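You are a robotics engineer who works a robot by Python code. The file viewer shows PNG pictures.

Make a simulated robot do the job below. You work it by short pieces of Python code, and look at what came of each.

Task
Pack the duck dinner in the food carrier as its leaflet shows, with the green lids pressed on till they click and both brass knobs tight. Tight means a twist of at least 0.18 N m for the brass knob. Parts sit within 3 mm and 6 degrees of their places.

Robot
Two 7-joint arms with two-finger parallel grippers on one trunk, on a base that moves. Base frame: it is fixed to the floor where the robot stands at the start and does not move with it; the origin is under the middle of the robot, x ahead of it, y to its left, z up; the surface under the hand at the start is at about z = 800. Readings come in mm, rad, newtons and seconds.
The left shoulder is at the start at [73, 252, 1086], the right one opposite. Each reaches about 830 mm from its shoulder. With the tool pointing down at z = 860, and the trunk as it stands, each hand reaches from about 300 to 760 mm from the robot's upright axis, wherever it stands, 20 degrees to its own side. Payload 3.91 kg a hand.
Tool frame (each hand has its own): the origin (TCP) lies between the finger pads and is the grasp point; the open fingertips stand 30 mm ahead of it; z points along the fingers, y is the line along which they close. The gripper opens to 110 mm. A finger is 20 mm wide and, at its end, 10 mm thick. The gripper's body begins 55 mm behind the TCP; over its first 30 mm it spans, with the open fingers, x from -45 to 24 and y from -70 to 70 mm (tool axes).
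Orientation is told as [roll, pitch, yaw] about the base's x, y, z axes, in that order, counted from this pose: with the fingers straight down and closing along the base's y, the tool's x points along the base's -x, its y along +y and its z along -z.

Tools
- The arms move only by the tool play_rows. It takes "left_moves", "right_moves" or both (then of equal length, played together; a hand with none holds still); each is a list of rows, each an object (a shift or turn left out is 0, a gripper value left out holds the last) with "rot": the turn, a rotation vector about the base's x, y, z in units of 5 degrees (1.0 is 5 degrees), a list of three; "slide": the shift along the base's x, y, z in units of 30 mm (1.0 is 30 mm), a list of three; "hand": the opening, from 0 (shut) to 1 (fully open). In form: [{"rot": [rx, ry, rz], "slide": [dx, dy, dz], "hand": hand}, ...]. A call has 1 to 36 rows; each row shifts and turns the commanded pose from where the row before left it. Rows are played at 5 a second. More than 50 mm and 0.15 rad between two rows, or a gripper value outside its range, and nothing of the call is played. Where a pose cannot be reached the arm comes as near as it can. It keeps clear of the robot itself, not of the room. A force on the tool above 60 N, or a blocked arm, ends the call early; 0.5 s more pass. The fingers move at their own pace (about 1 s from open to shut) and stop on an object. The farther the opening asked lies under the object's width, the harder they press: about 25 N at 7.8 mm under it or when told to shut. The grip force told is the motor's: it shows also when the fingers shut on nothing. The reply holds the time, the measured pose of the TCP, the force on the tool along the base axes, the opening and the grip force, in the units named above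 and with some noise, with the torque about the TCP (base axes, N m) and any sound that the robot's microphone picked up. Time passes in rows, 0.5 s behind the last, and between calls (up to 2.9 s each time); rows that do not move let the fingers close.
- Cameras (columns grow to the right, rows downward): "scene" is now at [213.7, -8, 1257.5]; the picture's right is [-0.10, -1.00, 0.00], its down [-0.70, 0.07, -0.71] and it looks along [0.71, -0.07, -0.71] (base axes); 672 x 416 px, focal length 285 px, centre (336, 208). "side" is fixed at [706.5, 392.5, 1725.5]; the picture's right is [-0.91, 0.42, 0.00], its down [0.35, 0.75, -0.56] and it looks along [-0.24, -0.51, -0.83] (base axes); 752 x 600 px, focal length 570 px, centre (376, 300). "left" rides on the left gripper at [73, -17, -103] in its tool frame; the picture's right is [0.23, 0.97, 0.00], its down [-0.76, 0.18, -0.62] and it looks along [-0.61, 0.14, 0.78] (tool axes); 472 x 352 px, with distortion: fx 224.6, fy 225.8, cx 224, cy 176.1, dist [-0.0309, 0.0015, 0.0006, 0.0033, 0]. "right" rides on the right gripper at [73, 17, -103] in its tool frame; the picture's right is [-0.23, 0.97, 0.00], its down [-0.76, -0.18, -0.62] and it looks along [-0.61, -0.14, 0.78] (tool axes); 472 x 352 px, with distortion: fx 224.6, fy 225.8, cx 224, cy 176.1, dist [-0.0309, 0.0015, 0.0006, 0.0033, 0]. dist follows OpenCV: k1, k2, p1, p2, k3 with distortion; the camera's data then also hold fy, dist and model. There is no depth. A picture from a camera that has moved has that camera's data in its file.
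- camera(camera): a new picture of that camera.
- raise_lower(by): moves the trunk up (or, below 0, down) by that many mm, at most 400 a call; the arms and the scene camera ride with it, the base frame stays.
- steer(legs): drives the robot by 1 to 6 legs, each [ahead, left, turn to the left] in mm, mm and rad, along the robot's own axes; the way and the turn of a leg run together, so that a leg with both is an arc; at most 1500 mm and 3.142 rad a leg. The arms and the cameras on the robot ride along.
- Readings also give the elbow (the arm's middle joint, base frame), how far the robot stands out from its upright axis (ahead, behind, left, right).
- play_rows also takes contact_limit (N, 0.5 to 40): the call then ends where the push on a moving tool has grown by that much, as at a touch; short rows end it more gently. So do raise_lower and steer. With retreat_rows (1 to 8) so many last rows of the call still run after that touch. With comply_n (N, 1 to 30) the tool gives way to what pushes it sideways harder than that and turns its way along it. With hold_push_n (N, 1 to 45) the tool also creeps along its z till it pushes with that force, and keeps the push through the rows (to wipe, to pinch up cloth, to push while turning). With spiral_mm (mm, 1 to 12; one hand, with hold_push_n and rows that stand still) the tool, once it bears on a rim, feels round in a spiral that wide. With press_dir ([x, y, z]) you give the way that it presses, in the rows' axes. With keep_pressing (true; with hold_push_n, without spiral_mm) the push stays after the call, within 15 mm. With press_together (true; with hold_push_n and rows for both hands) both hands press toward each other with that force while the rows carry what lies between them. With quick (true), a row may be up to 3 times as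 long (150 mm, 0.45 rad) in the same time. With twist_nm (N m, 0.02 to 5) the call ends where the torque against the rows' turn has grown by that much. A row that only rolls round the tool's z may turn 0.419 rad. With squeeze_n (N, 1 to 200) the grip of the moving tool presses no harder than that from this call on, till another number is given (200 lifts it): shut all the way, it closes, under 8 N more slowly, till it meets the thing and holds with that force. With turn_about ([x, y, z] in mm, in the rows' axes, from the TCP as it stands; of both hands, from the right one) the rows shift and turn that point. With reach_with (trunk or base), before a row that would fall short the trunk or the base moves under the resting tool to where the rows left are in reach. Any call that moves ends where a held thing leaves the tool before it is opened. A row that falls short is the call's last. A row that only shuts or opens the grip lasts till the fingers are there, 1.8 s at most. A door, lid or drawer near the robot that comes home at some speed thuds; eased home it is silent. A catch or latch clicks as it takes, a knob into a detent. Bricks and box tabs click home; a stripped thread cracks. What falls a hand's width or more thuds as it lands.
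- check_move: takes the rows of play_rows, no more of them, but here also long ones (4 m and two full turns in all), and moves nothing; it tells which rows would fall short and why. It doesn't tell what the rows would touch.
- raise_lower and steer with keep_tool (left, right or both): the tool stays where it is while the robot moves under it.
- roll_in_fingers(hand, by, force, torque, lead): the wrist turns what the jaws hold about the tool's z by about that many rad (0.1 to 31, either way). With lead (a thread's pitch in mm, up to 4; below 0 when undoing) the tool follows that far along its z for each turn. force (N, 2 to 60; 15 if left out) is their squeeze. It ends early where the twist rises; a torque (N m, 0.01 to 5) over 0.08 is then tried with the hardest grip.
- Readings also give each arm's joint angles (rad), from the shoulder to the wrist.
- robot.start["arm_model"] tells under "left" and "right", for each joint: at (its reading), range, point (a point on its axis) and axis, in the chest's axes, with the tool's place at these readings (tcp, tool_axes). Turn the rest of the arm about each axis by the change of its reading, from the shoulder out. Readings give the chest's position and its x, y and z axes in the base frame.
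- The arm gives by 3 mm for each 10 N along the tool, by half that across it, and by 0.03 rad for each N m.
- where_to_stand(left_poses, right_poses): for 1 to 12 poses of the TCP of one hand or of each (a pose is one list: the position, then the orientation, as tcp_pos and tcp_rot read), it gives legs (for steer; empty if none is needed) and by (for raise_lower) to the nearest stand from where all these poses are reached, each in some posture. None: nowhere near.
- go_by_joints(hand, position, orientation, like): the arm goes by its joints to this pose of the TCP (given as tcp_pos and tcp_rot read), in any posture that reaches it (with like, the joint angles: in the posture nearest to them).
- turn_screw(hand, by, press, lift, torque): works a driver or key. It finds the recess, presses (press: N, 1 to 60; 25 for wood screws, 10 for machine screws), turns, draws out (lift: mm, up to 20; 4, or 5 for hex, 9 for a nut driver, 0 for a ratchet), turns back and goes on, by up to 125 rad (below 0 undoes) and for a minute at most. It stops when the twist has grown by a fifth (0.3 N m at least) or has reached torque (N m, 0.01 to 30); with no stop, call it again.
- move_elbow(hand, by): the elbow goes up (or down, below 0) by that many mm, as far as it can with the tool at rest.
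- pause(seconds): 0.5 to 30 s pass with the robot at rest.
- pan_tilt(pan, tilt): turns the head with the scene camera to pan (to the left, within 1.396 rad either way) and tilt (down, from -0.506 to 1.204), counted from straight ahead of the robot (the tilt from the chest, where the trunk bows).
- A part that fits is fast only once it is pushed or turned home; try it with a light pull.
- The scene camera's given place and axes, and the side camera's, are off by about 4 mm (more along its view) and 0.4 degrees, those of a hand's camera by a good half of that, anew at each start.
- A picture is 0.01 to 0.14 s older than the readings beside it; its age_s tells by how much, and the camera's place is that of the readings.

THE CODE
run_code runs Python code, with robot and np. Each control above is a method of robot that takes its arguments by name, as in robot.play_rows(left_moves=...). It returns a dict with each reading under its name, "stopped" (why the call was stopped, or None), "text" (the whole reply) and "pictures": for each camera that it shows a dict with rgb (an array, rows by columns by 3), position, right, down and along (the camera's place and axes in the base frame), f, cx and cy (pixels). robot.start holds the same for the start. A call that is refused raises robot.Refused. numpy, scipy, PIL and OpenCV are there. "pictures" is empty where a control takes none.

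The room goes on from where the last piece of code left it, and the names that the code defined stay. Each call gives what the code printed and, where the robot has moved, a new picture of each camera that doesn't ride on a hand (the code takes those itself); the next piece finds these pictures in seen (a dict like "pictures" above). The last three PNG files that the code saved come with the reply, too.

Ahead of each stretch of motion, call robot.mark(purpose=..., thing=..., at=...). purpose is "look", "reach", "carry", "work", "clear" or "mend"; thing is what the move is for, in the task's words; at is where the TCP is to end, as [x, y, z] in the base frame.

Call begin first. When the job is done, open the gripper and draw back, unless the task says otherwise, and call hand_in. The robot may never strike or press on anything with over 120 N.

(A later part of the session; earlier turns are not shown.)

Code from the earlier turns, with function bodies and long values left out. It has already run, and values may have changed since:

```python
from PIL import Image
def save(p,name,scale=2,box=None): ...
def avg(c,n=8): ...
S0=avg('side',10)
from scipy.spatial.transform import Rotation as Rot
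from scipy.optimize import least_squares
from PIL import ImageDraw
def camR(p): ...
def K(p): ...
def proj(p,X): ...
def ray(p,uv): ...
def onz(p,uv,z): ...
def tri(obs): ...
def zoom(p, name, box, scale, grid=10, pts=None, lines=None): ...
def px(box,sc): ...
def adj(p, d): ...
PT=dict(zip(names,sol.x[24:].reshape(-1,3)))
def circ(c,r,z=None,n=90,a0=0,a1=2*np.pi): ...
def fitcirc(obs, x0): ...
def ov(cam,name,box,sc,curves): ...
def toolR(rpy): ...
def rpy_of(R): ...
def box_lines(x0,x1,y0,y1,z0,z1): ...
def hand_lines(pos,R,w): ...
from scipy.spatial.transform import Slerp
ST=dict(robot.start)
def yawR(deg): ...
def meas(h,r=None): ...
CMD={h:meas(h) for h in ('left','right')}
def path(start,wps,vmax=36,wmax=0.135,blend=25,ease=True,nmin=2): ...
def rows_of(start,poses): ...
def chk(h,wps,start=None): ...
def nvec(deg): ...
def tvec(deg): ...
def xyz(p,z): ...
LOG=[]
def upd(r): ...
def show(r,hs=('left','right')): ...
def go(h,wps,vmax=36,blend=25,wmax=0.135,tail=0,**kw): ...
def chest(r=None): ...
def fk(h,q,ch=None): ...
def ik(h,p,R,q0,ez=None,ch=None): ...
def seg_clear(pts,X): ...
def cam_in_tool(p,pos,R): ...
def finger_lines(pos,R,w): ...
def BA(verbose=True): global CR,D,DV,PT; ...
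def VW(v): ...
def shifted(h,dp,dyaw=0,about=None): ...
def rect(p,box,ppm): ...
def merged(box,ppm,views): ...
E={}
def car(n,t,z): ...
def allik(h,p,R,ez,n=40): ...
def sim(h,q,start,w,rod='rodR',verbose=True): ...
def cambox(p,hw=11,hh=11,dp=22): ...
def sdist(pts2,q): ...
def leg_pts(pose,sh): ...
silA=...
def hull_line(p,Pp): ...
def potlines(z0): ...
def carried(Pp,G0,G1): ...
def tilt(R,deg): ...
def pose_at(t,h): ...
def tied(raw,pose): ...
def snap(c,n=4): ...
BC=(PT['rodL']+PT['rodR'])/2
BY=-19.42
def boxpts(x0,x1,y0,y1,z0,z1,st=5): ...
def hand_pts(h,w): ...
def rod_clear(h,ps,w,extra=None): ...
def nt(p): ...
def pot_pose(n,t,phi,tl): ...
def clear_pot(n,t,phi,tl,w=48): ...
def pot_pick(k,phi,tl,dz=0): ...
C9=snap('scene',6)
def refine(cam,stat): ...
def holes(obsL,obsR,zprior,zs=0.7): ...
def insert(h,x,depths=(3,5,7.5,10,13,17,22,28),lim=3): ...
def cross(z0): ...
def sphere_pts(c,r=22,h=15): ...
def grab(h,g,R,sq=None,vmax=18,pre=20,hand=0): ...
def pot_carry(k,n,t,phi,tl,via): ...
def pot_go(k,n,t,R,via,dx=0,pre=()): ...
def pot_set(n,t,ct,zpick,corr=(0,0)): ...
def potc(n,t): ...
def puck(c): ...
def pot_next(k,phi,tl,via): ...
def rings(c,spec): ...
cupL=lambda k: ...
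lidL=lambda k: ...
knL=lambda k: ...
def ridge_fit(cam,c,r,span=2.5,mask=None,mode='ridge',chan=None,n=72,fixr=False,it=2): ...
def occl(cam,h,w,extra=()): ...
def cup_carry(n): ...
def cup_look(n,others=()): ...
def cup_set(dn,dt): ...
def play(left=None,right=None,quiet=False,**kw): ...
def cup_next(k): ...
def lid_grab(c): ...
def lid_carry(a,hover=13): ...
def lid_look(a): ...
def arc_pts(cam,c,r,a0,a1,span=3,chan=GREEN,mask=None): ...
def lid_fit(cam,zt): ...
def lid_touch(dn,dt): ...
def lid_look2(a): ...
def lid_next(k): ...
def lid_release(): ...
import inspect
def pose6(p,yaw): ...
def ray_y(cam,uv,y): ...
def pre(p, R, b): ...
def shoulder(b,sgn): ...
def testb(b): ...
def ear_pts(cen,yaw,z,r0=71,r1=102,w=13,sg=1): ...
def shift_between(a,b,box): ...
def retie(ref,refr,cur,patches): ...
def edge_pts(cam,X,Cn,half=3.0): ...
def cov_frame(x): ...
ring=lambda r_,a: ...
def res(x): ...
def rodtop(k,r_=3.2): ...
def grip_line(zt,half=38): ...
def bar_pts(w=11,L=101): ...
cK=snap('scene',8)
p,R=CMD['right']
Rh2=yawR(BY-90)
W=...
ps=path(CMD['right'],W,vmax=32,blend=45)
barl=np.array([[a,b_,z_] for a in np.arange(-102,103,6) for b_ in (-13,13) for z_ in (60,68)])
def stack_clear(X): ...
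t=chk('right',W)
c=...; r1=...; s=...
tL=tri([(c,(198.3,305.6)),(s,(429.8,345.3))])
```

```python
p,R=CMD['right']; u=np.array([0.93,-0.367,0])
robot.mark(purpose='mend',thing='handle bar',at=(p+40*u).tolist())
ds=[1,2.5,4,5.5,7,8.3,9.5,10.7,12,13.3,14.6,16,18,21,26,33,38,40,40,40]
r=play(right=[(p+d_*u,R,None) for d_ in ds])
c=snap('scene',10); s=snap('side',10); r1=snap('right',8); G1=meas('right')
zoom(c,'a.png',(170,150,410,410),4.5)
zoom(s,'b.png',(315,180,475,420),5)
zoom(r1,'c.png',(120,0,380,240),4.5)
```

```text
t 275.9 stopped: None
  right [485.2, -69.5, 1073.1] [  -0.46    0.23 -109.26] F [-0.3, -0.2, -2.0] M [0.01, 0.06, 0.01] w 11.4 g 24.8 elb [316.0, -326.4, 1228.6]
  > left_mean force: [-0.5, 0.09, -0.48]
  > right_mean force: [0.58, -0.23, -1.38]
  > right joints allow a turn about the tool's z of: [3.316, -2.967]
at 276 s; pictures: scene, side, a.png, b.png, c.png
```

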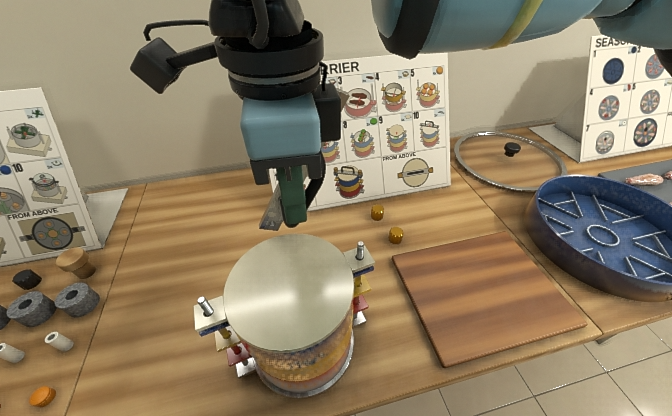

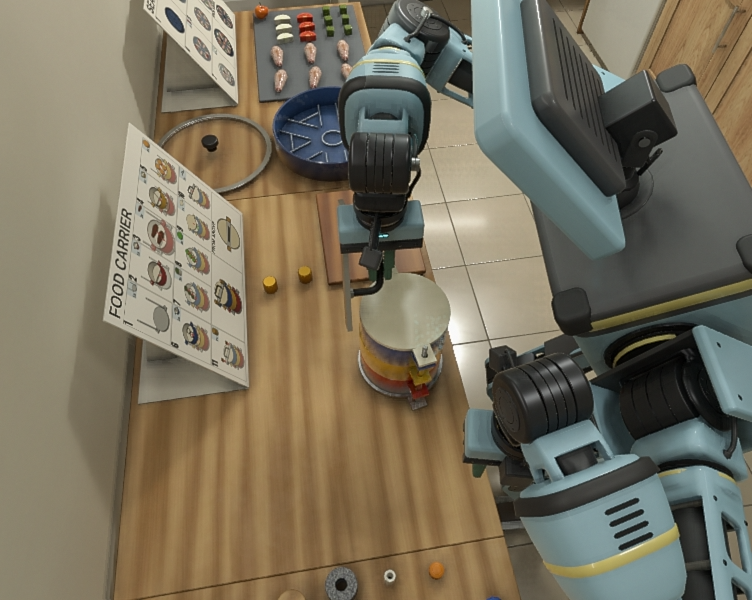

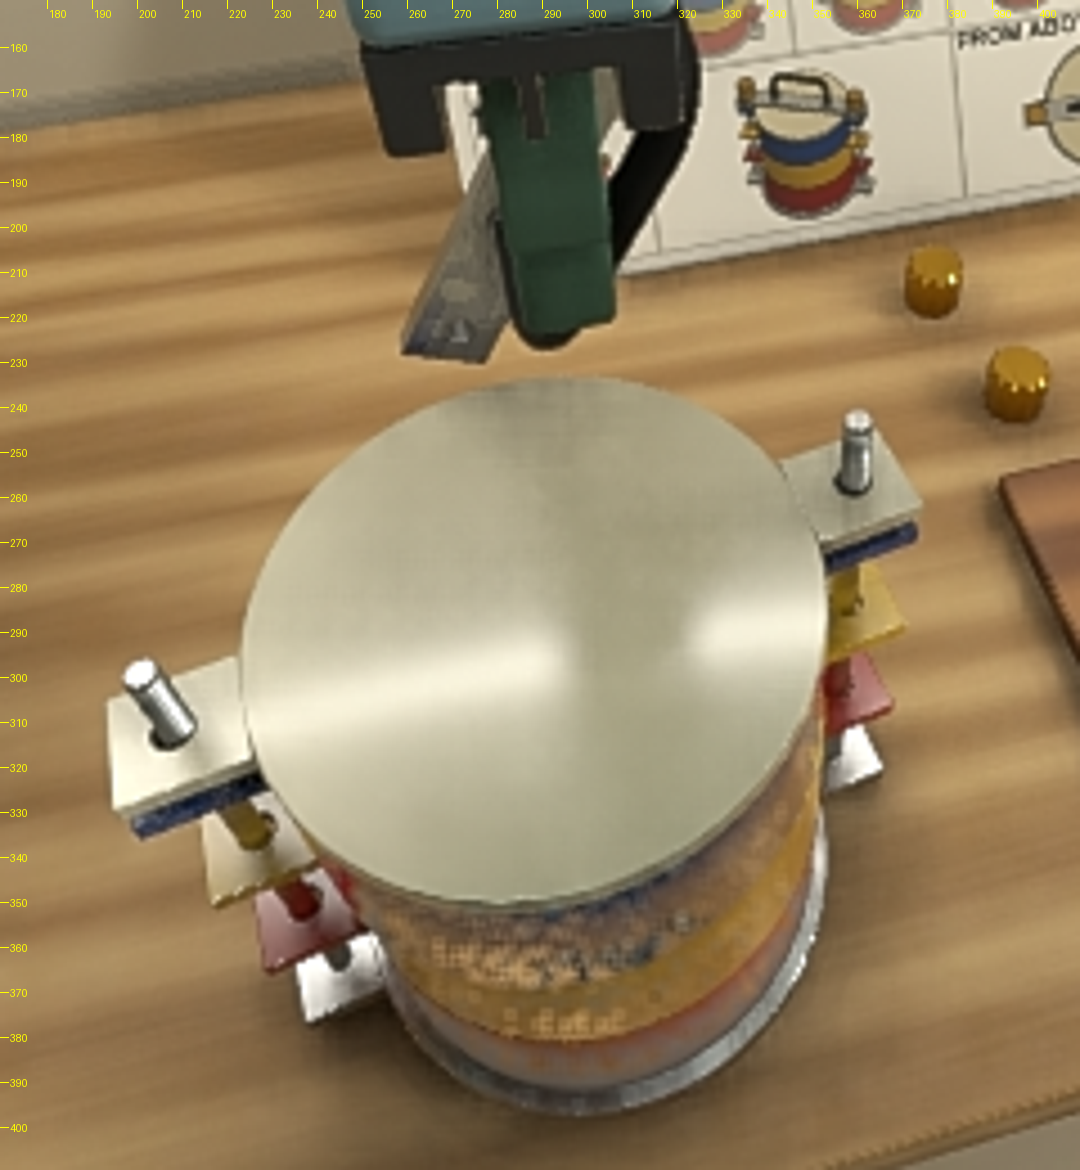

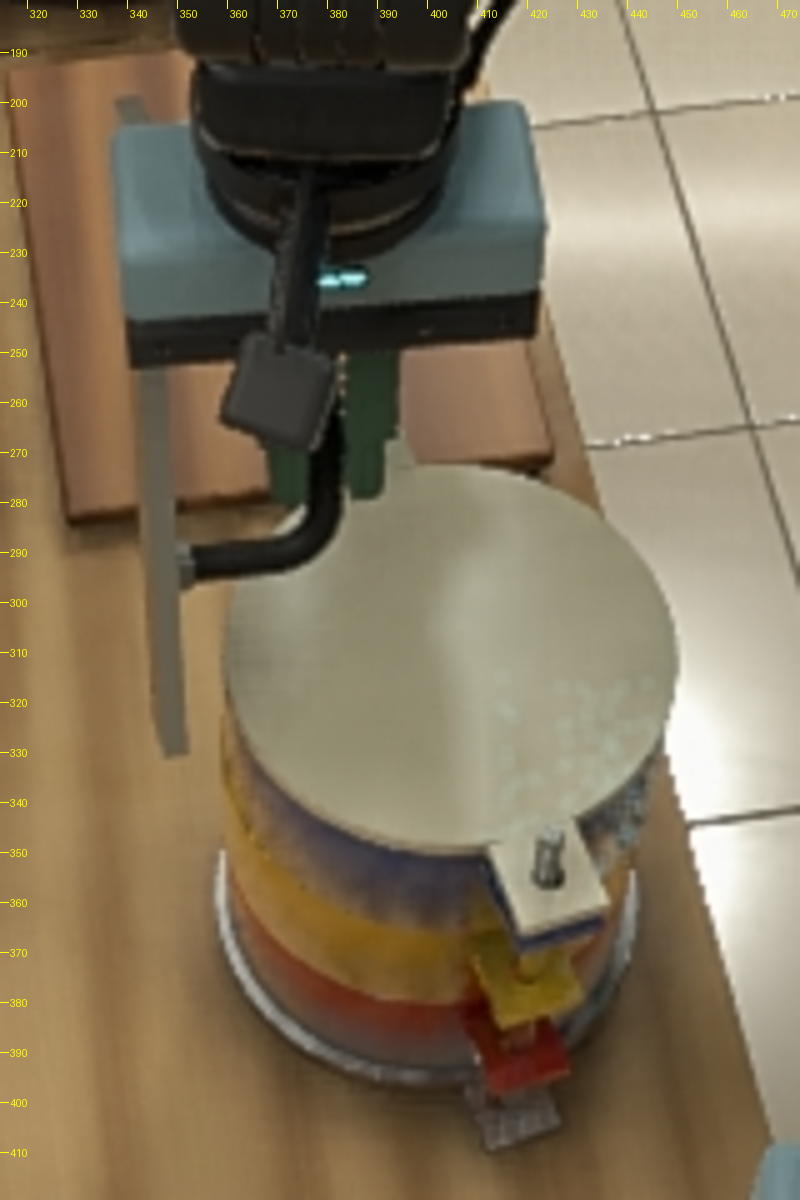

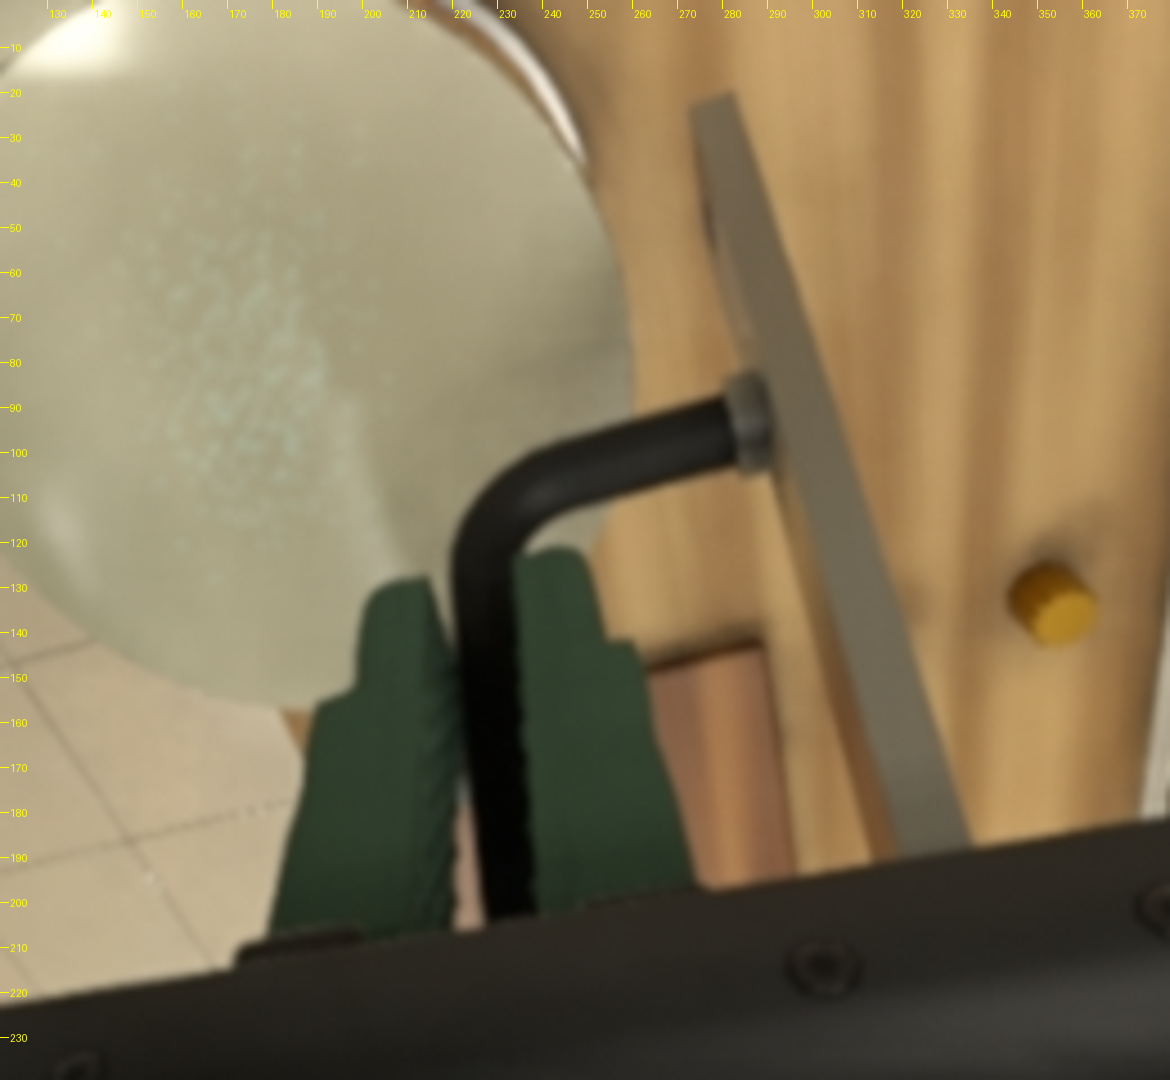

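```python
G=globals()
pics={k:v for k,v in list(G.items()) if isinstance(v,dict) and 'rgb' in v}
print([(k,v.get('key')) for k,v in pics.items()])
print([k for k,v in G.items() if isinstance(v,(list,dict)) and not k.startswith('_') and k not in pics])
import os; print(os.listdir('.'))
st=robot.start['pictures']
print(E)
```

```text
[('c', 'C'), ('S0', 'S'), ('C0', 'C'), ('L0', 'L'), ('R0', 'R'), ('l1', 'L'), ('r1', 'R'), ('C1', 'C'), ('L1', 'L'), ('S1', 'S'), ('l3', 'L'), ('L2', 'L'), ('L3', 'L'), ('C3', 'C'), ('S3', 'S'), ('V', 'R'), ('L4', 'L'), ('C4', 'C'), ('S4', 'S'), ('C5', 'C'), ('S0c', 'S'), ('Cv', 'C'), ('Sv', 'S'), ('Lv', 'L'), ('Rv', 'R'), ('L5', 'L'), ('S5', 'S'), ('R1', 'R'), ('R2', 'R'), ('s', 'S'), ('R3', 'R'), ('R4', 'R'), ('C6', 'C'), ('R5', 'R'), ('C7', 'C'), ('L6', 'L'), ('R6', 'R'), ('C8', 'C'), ('C9', 'C'), ('L7', 'L'), ('L8', 'L'), ('C10', 'C'), ('S10', 'S'), ('Cc', 'C'), ('C11', 'C'), ('S11', 'S'), ('R7', 'R'), ('R8', 'R'), ('C12', 'C'), ('S12', 'S'), ('C13', 'C'), ('S13', 'S'), ('C14', 'C'), ('S14', 'S'), ('R9', 'R'), ('L9', 'L'), ('C15', 'C'), ('L10', 'L'), ('C16', 'C'), ('S16', 'S'), ('C17', 'C'), ('S17', 'S'), ('cam', 'R'), ('S18', 'S'), ('C19', 'C'), ('S19', 'S'), ('R10', 'R'), ('S20', 'S'), ('C20', 'C'), ('C21', 'C'), ('S21', 'S'), ('c_pre', 'C'), ('s_pre', 'S'), ('l', 'L'), ('l0', 'L'), ('s0', 'S'), ('c0', 'C'), ('l2', 'L'), ('rr', 'R'), ('c0r', 'C'), ('cr_', 'C'), ('rr2', 'R'), ('cr2', 'C'), ('cK', 'C'), ('sK', 'S'), ('rK', 'R'), ('cKr', 'C'), ('r0', 'R')]
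['seen', 'P', 'r', 'W', 'OBS0', 'CAM0', 'names', 'sig', 'sol', 'D', 'PT', 'CA', 'redrim', 'blurim', 'plate', 'cov', 'cur', 'st', 'hr', 'ST', 'CMD', 'w', 'LOG', 'CK', 'AM', 'VIEWS', 'OBS', 'CIRC', 'PAIRS', 'DV', 'CR', 'ps', 'rods', 'hol', 'sc_', 'LC', 'ends', 'E', 'o', 'silB', 'silA', 'TP', 'raws', 'ref', 'MOUNT', 'ks', 'tt', 'wp', 'pc', 'PLAN', 'L_', 'pk', 'wa', 'pa', 'allL', 'f_', 'G', 'est', 'BIAS', 'GREEN', 'CUP', 'Ls', 'lidc', 't1', 'PATCH', 'obs', 'so', 'obs2', 'WL', 'WR', 'pl', 'pr', 'covc', 'ds', 'pics']
['r3.png', 'p3.png', 'now.json', '.link', 'r1.png', 'r.png', 'leaf.png', 'l2.png', '.new', 'p5.png', 'a.png', '.mark', 'c2.png', 'c.png', 's.png', '.shown', 's2.png', 'l.png', 'printed.txt', 'r2.png', 'pics', 'b.png']
{'Athin': array([ 444.36, -266.94,  819.41]), 'Athick': array([ 374.52, -266.94,  823.27]), 'Bthin': array([ 393.13, -320.47,  819.62]), 'Bthick': array([ 380.91, -389.09,  822.48]), 'p1': array([ 440.33, -388.17,  825.86]), 'p2': array([ 402.82, -446.25,  824.99]), 'p3': array([ 334.32, -427.12,  825.12]), 'p4': array([ 304.28, -354.1 ,  825.25]), 'boardFR': array([ 444.53, -488.25,  811.24]), 'boardFL': array([ 510.2 , -251.61,  808.54]), 'boardNL': array([ 321.91, -199.35,  807.45]), 'knobN': array([ 546.32, -287.63,  824.25]), 'knobF': array([ 617.26, -292.84,  823.96])}
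at 276 s; pictures: none, as the robot has not moved
```

```python
def sheet(names,fn,w=400):
    ims=[]
    for k in names:
        im=Image.fromarray(pics[k]['rgb']).resize((w,int(w*0.72))); ImageDraw.Draw(im).text((4,4),k,fill=(255,255,0)); ims.append(np.array(im))
    while len(ims)%4: ims.append(ims[0]*0)
    Image.fromarray(np.vstack([np.hstack(ims[i:i+4]) for i in range(0,len(ims),4)])).save(fn)
sheet(['R0','R1','R2','R3','R4','R5','R6','R7','C6','C7','C8','C9','C10','C11','L6','L7'],'a.png',380)
uv=proj(S0,[E['p1'],E['p3']]); print(uv)
zoom(S0,'b.png',(315,185,430,285),9)
```

```text
[[335.23 217.83]
 [373.14 190.92]]
at 276 s; pictures: a.png, b.png
```

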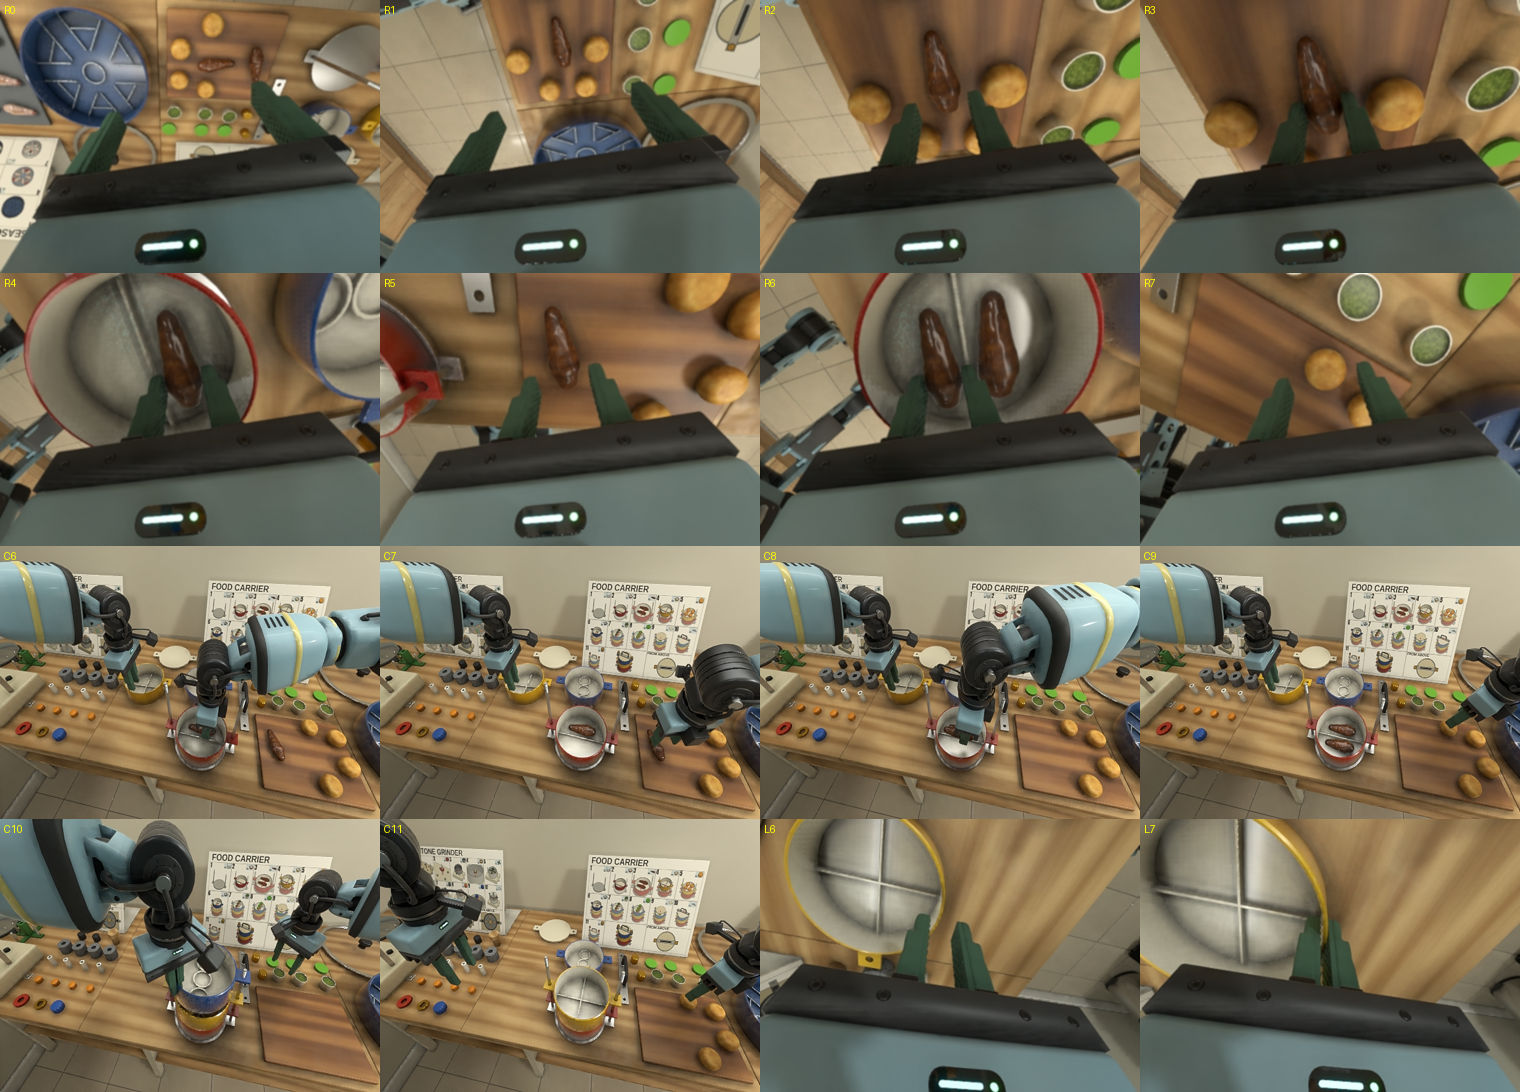

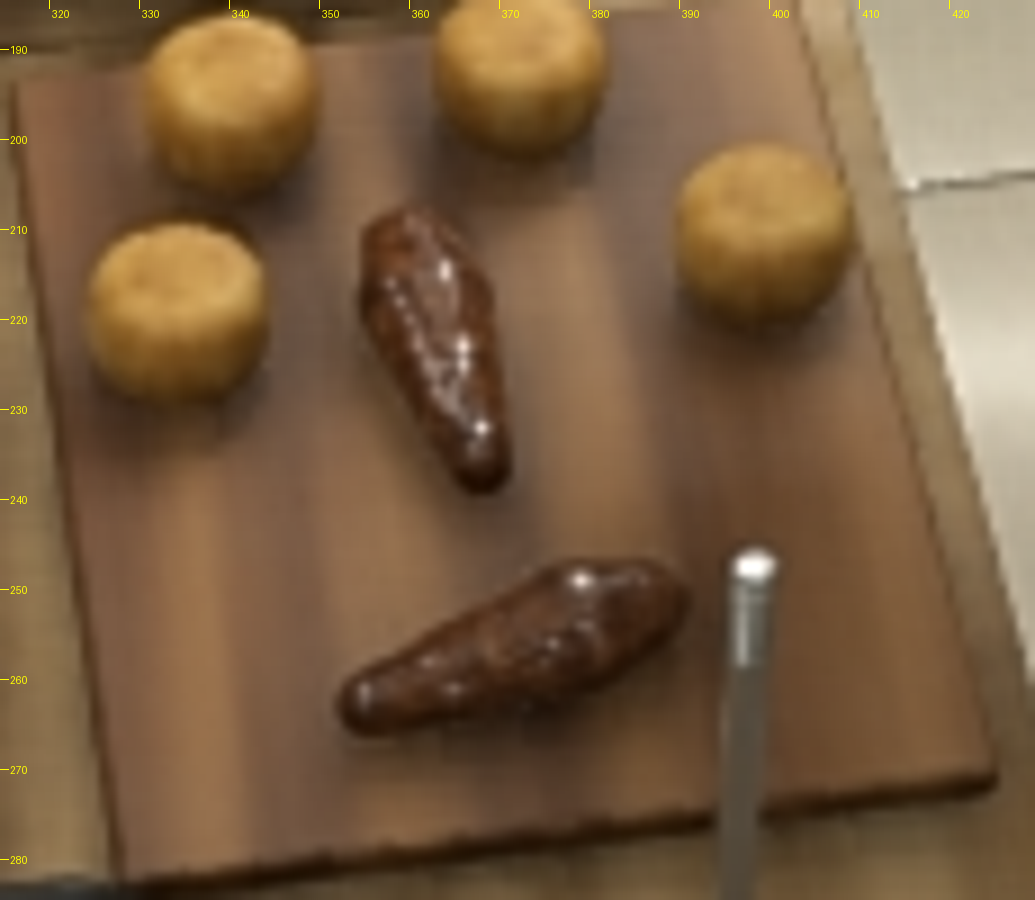

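```python
import re
for t in LOG[:40]:
    m=re.search(r'right_tcp_pos: (\[.*?\])',t); w=re.search(r'right_width: ([\d.]+)',t); gf=re.search(r'right_grip_force: ([\d.-]+)',t)
    if float(gf.group(1))>3: print(t[:14].split('\n')[0],m.group(1),w.group(1),gf.group(1))
print(type(silA),len(silA), type(silA[0]) if isinstance(silA,list) else list(silA))
A0,A1=E['Athin'],E['Athick']
def bx(cam,X,m):
    u=proj(cam,X); return (int(u[:,0].min()-m),int(u[:,1].min()-m),int(u[:,0].max()+m),int(u[:,1].max()+m))
ims=[]
for k in ('S0','C6','R5','R0'):
    b_=bx(pics[k],[A0,A1],14 if k!='R5' else 26); sc=480/max(b_[2]-b_[0],b_[3]-b_[1]); im=zoom(pics[k],None,b_,sc,grid=5); cv=Image.new('RGB',(480,480)); cv.paste(im,(0,0)); ims.append(np.array(cv)); print(k,b_,sc,pics[k]['position'])
Image.fromarray(np.vstack([np.hstack(ims[:2]),np.hstack(ims[2:])])).save('a.png')
zoom(C9,'b.png',(305,235,405,325),10)
```

```text
time_s: 32.7 [385.5, -371.0, 849.8] 31.1 11.9
time_s: 36.6 [464.1, -77.2, 895.9] 31.0 11.6
time_s: 37.9 [464.8, -79.4, 867.3] 31.0 11.4
time_s: 40.2 [465.5, -77.7, 854.1] 31.0 11.0
time_s: 48.3 [390.4, -267.5, 848.8] 30.8 11.9
time_s: 52.9 [420.4, -64.3, 915.1] 30.7 11.2
time_s: 54.3 [419.0, -66.4, 862.4] 30.7 11.0
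time_s: 56.2 [419.6, -66.0, 855.1] 30.7 11.3
time_s: 81.3 [434.9, -392.1, 849.9] 35.1 9.0
time_s: 88.1 [479.4, -41.8, 907.0] 36.7 3.2
time_s: 95.7 [309.6, -350.7, 848.8] 37.3 9.3
<class 'dict'> 4 ['C0', 'S0', 'L0', 'R0']
S0 (342, 234, 401, 275) 8.135593220338983 [ 706.5  392.5 1725.5]
C6 (461, 268, 511, 335) 7.164179104477612 [ 211.98   -6.07 1255.96]
R5 (186, 28, 259, 167) 3.4532374100719423 [ 454.56 -280.94 1005.12]
R0 (302, 51, 332, 116) 7.384615384615385 [ 248.  -406.2 1244.2]
at 276 s; pictures: a.png, b.png
```

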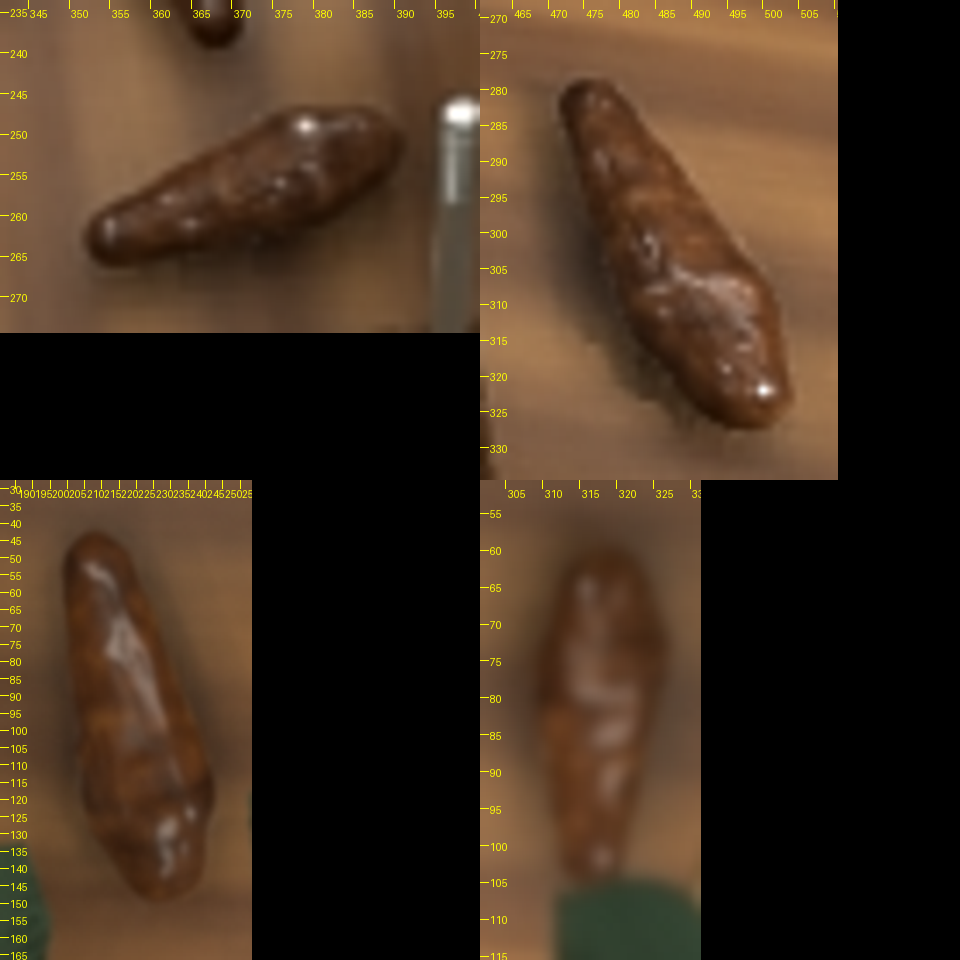

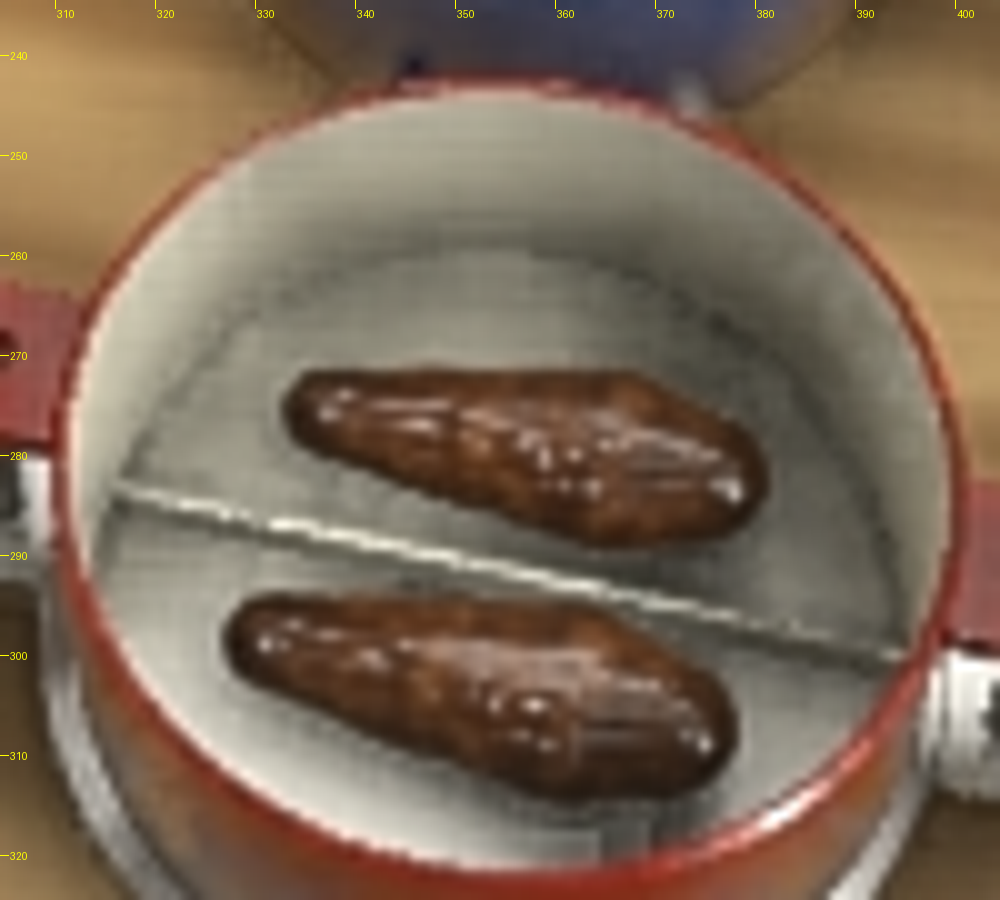

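```python
def hframe(x,G):
    # tube middle in tool (x,0,z); handle axes in tool: a=+x, b=-y, c=-z at rest
    Rt=Rot.from_euler('y',x[2],degrees=True).as_matrix()@Rot.from_euler('x',x[3],degrees=True).as_matrix()@np.diag([1,-1,-1])
    return G[0]+G[1]@np.array([x[0],0,x[1]]),G[1]@Rt
def hwire(C,Rm):
    L=[np.array([[42,0,-48.6],[42,0,-12],[38.5,0,-3.5],[30,0,0],[-30,0,0],[-38.5,0,-3.5],[-42,0,-12],[-42,0,-48.6]])]
    for c_ in (-48.6,-55.6): L.append(np.array([[101,13,c_],[101,-13,c_],[-101,-13,c_],[-101,13,c_],[101,13,c_]]))
    return [C+l_@Rm.T for l_ in L]
best=None
for sg in (1,-1):
  for th0 in (-60,60):
   for ph0 in (-90,90):
    def f(x):
        C,Rm=hframe(x,G1); P_=lambda cam,v: proj(cam,[C+Rm@np.array(v)])[0]
        return np.r_[P_(r1,(101,13*sg,-48.6))-(272.6,23),P_(r1,(101,13*sg,-55.6))-(282.5,20),P_(r1,(42,0,-46))-(286,93),
            2*(P_(c,(101,13*sg,-48.6))-(258.5,228)),2*(P_(c,(101,-13*sg,-48.6))-(277,230)),3*(P_(s,(101,13*sg,-48.6))-(352.3,330)),0.5*(P_(s,(-101,13*sg,-48.6))-(342.3,198.3))]
    so=least_squares(f,[0,10,th0,ph0],loss='soft_l1')
    if best is None or so.cost<best[0].cost: best=(so,sg)
so,sg=best; xh=so.x; print(xh,sg,np.round(so.fun,1))
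C,Rm=hframe(xh,G1); Hw=hwire(C,Rm)
ov(r1,'a.png',(120,0,380,240),4,Hw); ov(c,'b.png',(220,90,360,250),6,Hw); ov(s,'c.png',(315,180,435,350),6,Hw)
print([np.round((h_-G1[0])@G1[1]) for h_ in Hw])
```

```text
[-10.57  14.38 -62.5  -95.92] -1 [-0.2 -0.3 -0.7 -0.7  1.6  1.  -0.3 -0.   0.8  0.2 -0.3 -0.1  0.   2.4]
[array([[ 13.,  48.,  49.],
       [ 10.,  12.,  51.],
       [  8.,   3.,  48.],
       [  3.,  -0.,  41.],
       [-24.,  -0., -12.],
       [-28.,   3., -20.],
       [-29.,  12., -23.],
       [-26.,  48., -25.]]), array([[ 29.,  50., 108.],
       [ 52.,  47.,  96.],
       [-41.,  47., -83.],
       [-64.,  50., -72.],
       [ 29.,  50., 108.]]), array([[ 30.,  57., 107.],
       [ 53.,  54.,  95.],
       [-41.,  54., -84.],
       [-64.,  57., -72.],
       [ 30.,  57., 107.]])]
at 276 s; pictures: a.png, b.png, c.png
```

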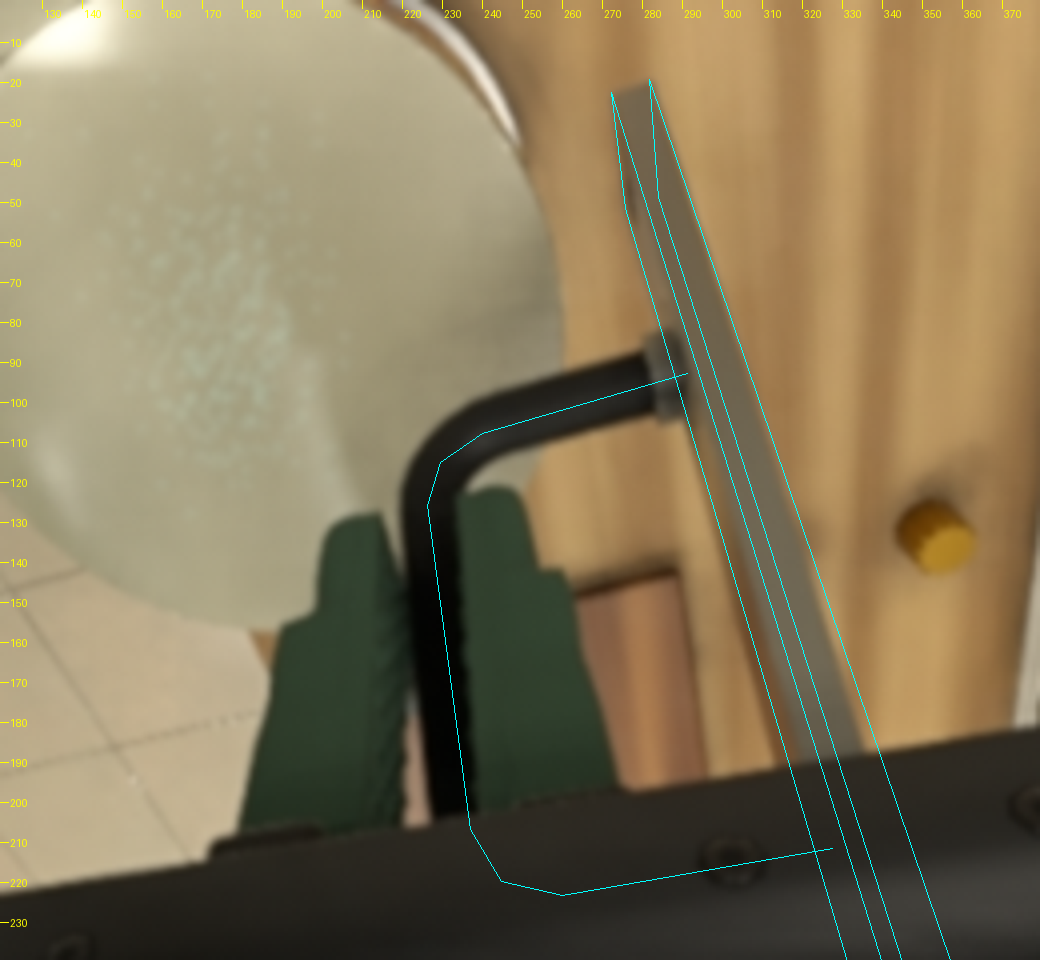

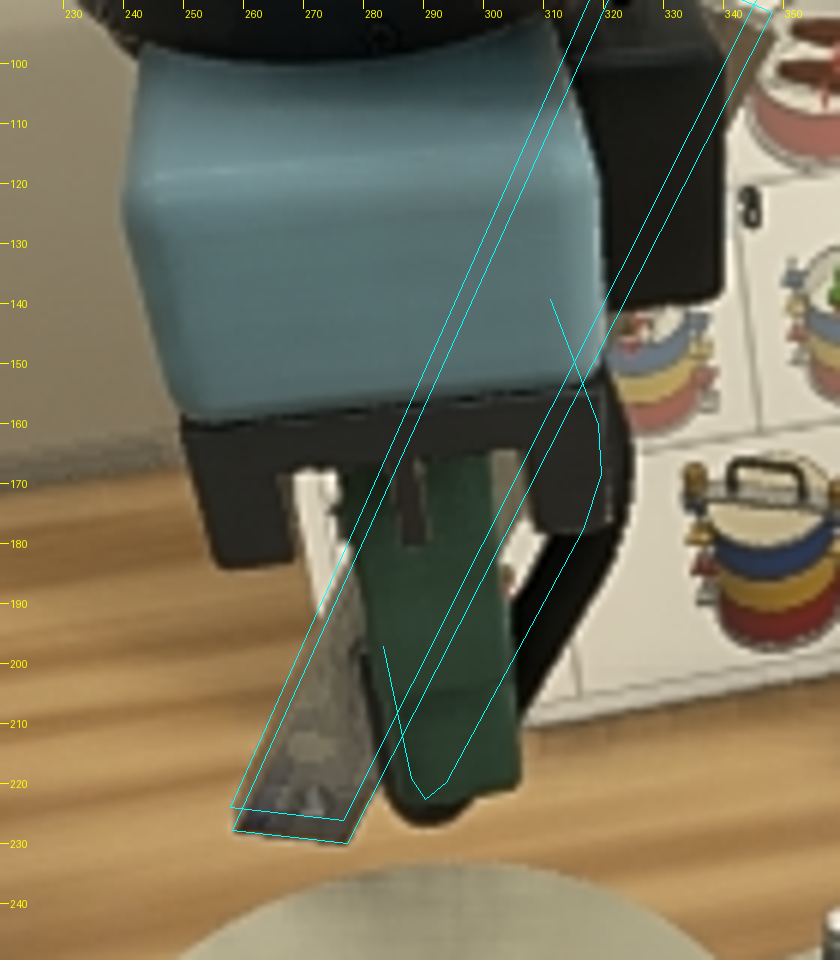

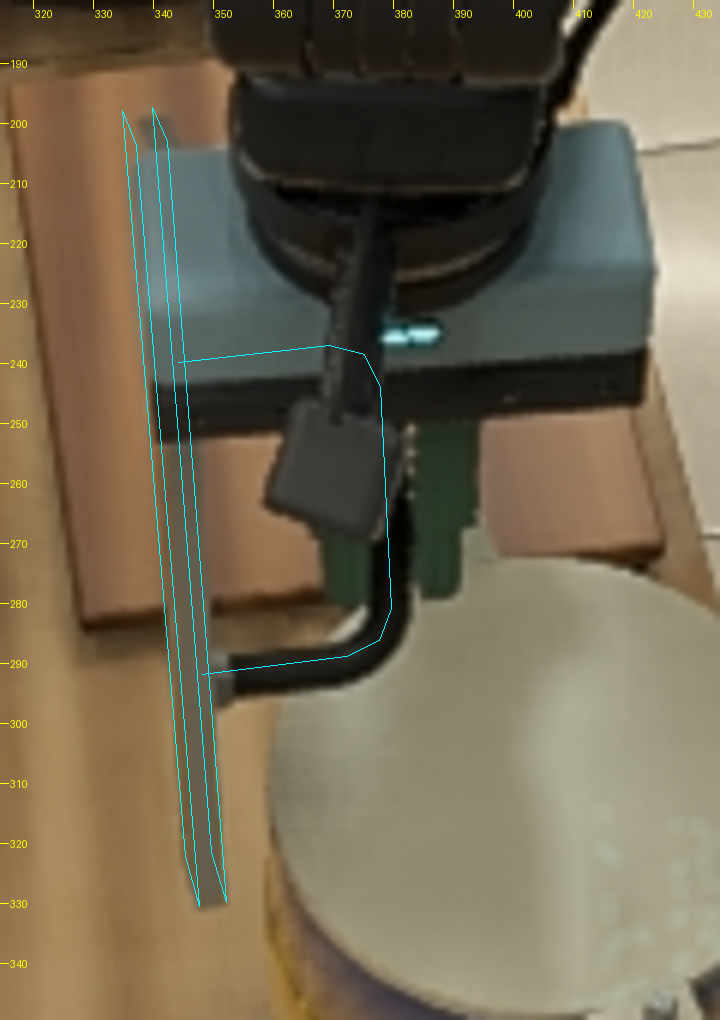

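```python
a_=zoom(c,None,(188,287,218,327),14,grid=5,pts=[(200.6,299.2)]); b_=zoom(c,None,(345,230,375,270),14,grid=5,pts=[(360.0,242.8)]); c_=zoom(s,None,(410,332,440,372),14,grid=5,pts=[(425.2,346.5)])
Image.fromarray(np.hstack([np.array(x) for x in (a_,b_,c_)])).save('a.png')
print(tri([(c,(200.6,299.2)),(s,(425.2,346.5))]))
rl=onz(c,[(200.6,299.2+0.65)],997.4)[0]; rR=onz(c,[(360.0+0.2,242.8+0.7)],997.4)[0]; print(rl,rR,np.linalg.norm(rl-rR),onz(s,[(425.2,346.5)],997.4))
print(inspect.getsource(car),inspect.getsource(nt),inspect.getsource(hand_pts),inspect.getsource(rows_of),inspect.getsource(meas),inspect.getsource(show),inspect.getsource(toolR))
print(BC,type(BC))
```

```text
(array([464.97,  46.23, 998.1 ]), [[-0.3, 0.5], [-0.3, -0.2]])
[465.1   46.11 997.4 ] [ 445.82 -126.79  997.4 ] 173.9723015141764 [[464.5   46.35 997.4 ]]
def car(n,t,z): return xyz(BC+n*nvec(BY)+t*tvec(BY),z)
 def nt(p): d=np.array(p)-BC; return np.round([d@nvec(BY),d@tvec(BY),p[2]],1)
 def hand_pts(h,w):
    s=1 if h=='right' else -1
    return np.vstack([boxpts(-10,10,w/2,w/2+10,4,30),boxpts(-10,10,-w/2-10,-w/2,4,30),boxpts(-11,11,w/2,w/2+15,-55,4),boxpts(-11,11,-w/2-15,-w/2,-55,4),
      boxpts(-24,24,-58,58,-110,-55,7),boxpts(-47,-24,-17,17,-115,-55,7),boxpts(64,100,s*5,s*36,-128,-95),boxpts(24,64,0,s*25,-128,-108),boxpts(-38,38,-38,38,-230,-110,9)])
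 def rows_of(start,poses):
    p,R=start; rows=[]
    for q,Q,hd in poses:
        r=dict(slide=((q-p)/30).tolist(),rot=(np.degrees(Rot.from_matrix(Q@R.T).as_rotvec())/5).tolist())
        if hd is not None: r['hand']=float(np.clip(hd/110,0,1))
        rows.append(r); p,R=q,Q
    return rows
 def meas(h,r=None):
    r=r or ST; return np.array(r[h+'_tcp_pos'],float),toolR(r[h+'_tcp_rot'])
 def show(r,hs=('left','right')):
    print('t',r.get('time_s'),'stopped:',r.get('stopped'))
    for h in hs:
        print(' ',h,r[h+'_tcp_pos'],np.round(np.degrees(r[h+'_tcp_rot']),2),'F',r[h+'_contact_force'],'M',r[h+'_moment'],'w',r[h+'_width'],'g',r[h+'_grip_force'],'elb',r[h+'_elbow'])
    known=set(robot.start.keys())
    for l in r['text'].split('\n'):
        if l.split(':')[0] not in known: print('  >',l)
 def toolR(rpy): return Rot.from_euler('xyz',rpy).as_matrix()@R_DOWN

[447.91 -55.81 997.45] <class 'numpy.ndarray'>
at 276 s; pictures: a.png
```

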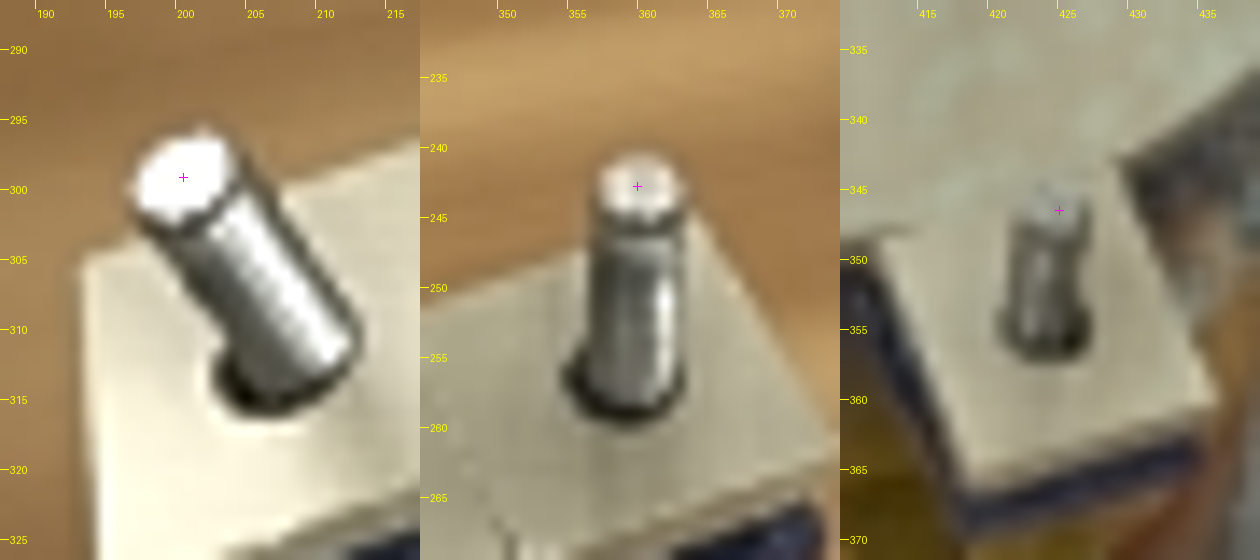

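```python
BC_old,BY_old=BC.copy(),BY
PT['rodL']=np.array([465.0,46.15,997.4]); PT['rodR']=np.array([445.75,-126.75,997.4])
BC=(PT['rodL']+PT['rodR'])/2; d=PT['rodL']-PT['rodR']; BY=np.degrees(np.arctan2(d[1],d[0]))-90; print(BC,BY)
LB0=np.array([724,-103,800.]); LB1=np.array([610,-507,800.]); LT0=np.array([868,-142,1065.])
def leaf_clear(X):
    e1=(LB1-LB0); L1=np.linalg.norm(e1); e1/=L1; e2=LT0-LB0; e2-=e1*(e2@e1); L2=np.linalg.norm(e2); e2/=L2
    Y=X-LB0; a=np.clip(Y@e1,0,L1); b_=np.clip(Y@e2,0,L2); return np.linalg.norm(Y-a[:,None]*e1-b_[:,None]*e2,axis=1).min()
HM=np.vstack([np.array([[a,b_,c_] for a in np.arange(-101,102,6.3) for b_ in (-13,13) for c_ in (-48.6,-55.6)]),np.array([[a,0,5.5] for a in np.arange(-42,43,7)]),np.array([[a,0,c_] for a in (-47,47) for c_ in np.arange(-45,0,7)])])
I3=np.eye(3); Ct,Rt=hframe(xh,(np.zeros(3),I3)); HT=Ct+HM@Rt.T
def sweep(h,start,ps,w,extra=None,q=None,extra_obst=None):
    H=hand_pts(h,w); H=np.vstack([H,extra]) if extra is not None else H
    seq=[(start[0],start[1],None)]+list(ps); out=[]; q=np.array(ST[h+'_joint angles']) if q is None else q; ar=[]
    for (a,A,_),(b_,B,_2) in zip(seq[:-1],seq[1:]):
        m=[1e9]*3; sl=Slerp([0,1],Rot.from_matrix([A,B]))
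        for k in (0.25,0.5,0.75,1):
            X=a*(1-k)+b_*k+H@sl([k]).as_matrix()[0].T
            m=np.minimum(m,[stack_clear(X),leaf_clear(X),X[:,2].min()-800])
        q,e=ik(h,b_,B,q); pts=fk(h,q)[2]; F=pts[5]+np.linspace(0,1,12)[:,None]*(pts[3]-pts[5])
        out.append(np.r_[m,stack_clear(F)-65,leaf_clear(F)-65,e])
    return np.array(out),q
def right_for(H,psi,roll=0):
    a=nvec(psi); Rw=np.array([a,np.cross([0,0,1],a),[0,0,1]]).T@Rot.from_euler('x',roll,degrees=True).as_matrix()
    RR=Rw@Rt.T; return np.array(H,float)-RR@Ct,RR,Rw
for H,psi in (((660,0,1020),45),((660,0,1020),30),((660,0,1020),60),((640,-20,1060),45)):
    pR,RR,Rw=right_for(H,psi); p,R=CMD['right']
    sl=Slerp([0,1],Rot.from_matrix([R,RR]))
    W=[(p+[55,5,8],sl([0.15]).as_matrix()[0],None),(pR,RR,None)]
    ps=path(CMD['right'],W,vmax=28,blend=30); o,q=sweep('right',CMD['right'],ps,11.4,HT)
    print(H,psi,np.round(pR),round(np.degrees(Rot.from_matrix(RR@R.T).magnitude())),len(ps),'min',np.round(o[:,:5].min(0)),'ikerr',o[:,5].max().round(1),q,np.round(fk('right',q)[2][[3,5]]))
    print('   ',np.round(o[:,0]),chk('right',ps)[:200])
```

```text
[455.38 -40.3  997.4 ] -6.352921312355221
(660, 0, 1020) 45 [ 666.  -17. 1018.] 124 18 min [ 13.  71. 153.  52. 112.] ikerr 0.0 [ 1.75  0.18 -1.22  1.22 -0.5   0.73  0.24] [[ 331. -331.  982.]
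 [ 608. -198. 1009.]]
    [13. 20. 31. 41. 50. 57. 62. 69. 71. 75. 75. 72. 67. 60. 54. 51. 50. 50.] every row is in reach
(660, 0, 1020) 30 [ 661.  -18. 1018.] 132 20 min [ 13.  99. 153.  28. 159.] ikerr 0.0 [ 1.74  0.28 -1.29  1.5  -0.68  0.29  0.43] [[ 312. -359.  977.]
 [ 559. -178. 1009.]]
    [13. 19. 31. 42. 50. 57. 62. 68. 70. 72. 71. 67. 60. 52. 43. 36. 32. 31. 32. 34.] every row is in reach
(660, 0, 1020) 60 [ 670.  -15. 1018.] 115 17 min [ 13.  42. 151.  50.  66.] ikerr 0.0 [ 1.83  0.   -1.22  0.82 -0.41  1.19  0.13] [[ 362. -281. 1006.]
 [ 661. -204. 1009.]]
    [13. 20. 31. 40. 48. 56. 61. 67. 72. 76. 80. 82. 81. 79. 75. 73. 73.] every row is in reach
(640, -20, 1060) 45 [ 646.  -37. 1058.] 124 18 min [ 13. 103. 165.  77. 144.] ikerr 0.0 [ 1.82  0.28 -1.23  1.36 -0.48  0.69  0.32] [[ 319. -362. 1003.]
 [ 588. -218. 1049.]]
    [13. 20. 31. 39. 46. 53. 62. 69. 73. 76. 78. 77. 73. 68. 60. 53. 49. 48.] every row is in reach
at 276 s; pictures: scene, side
```

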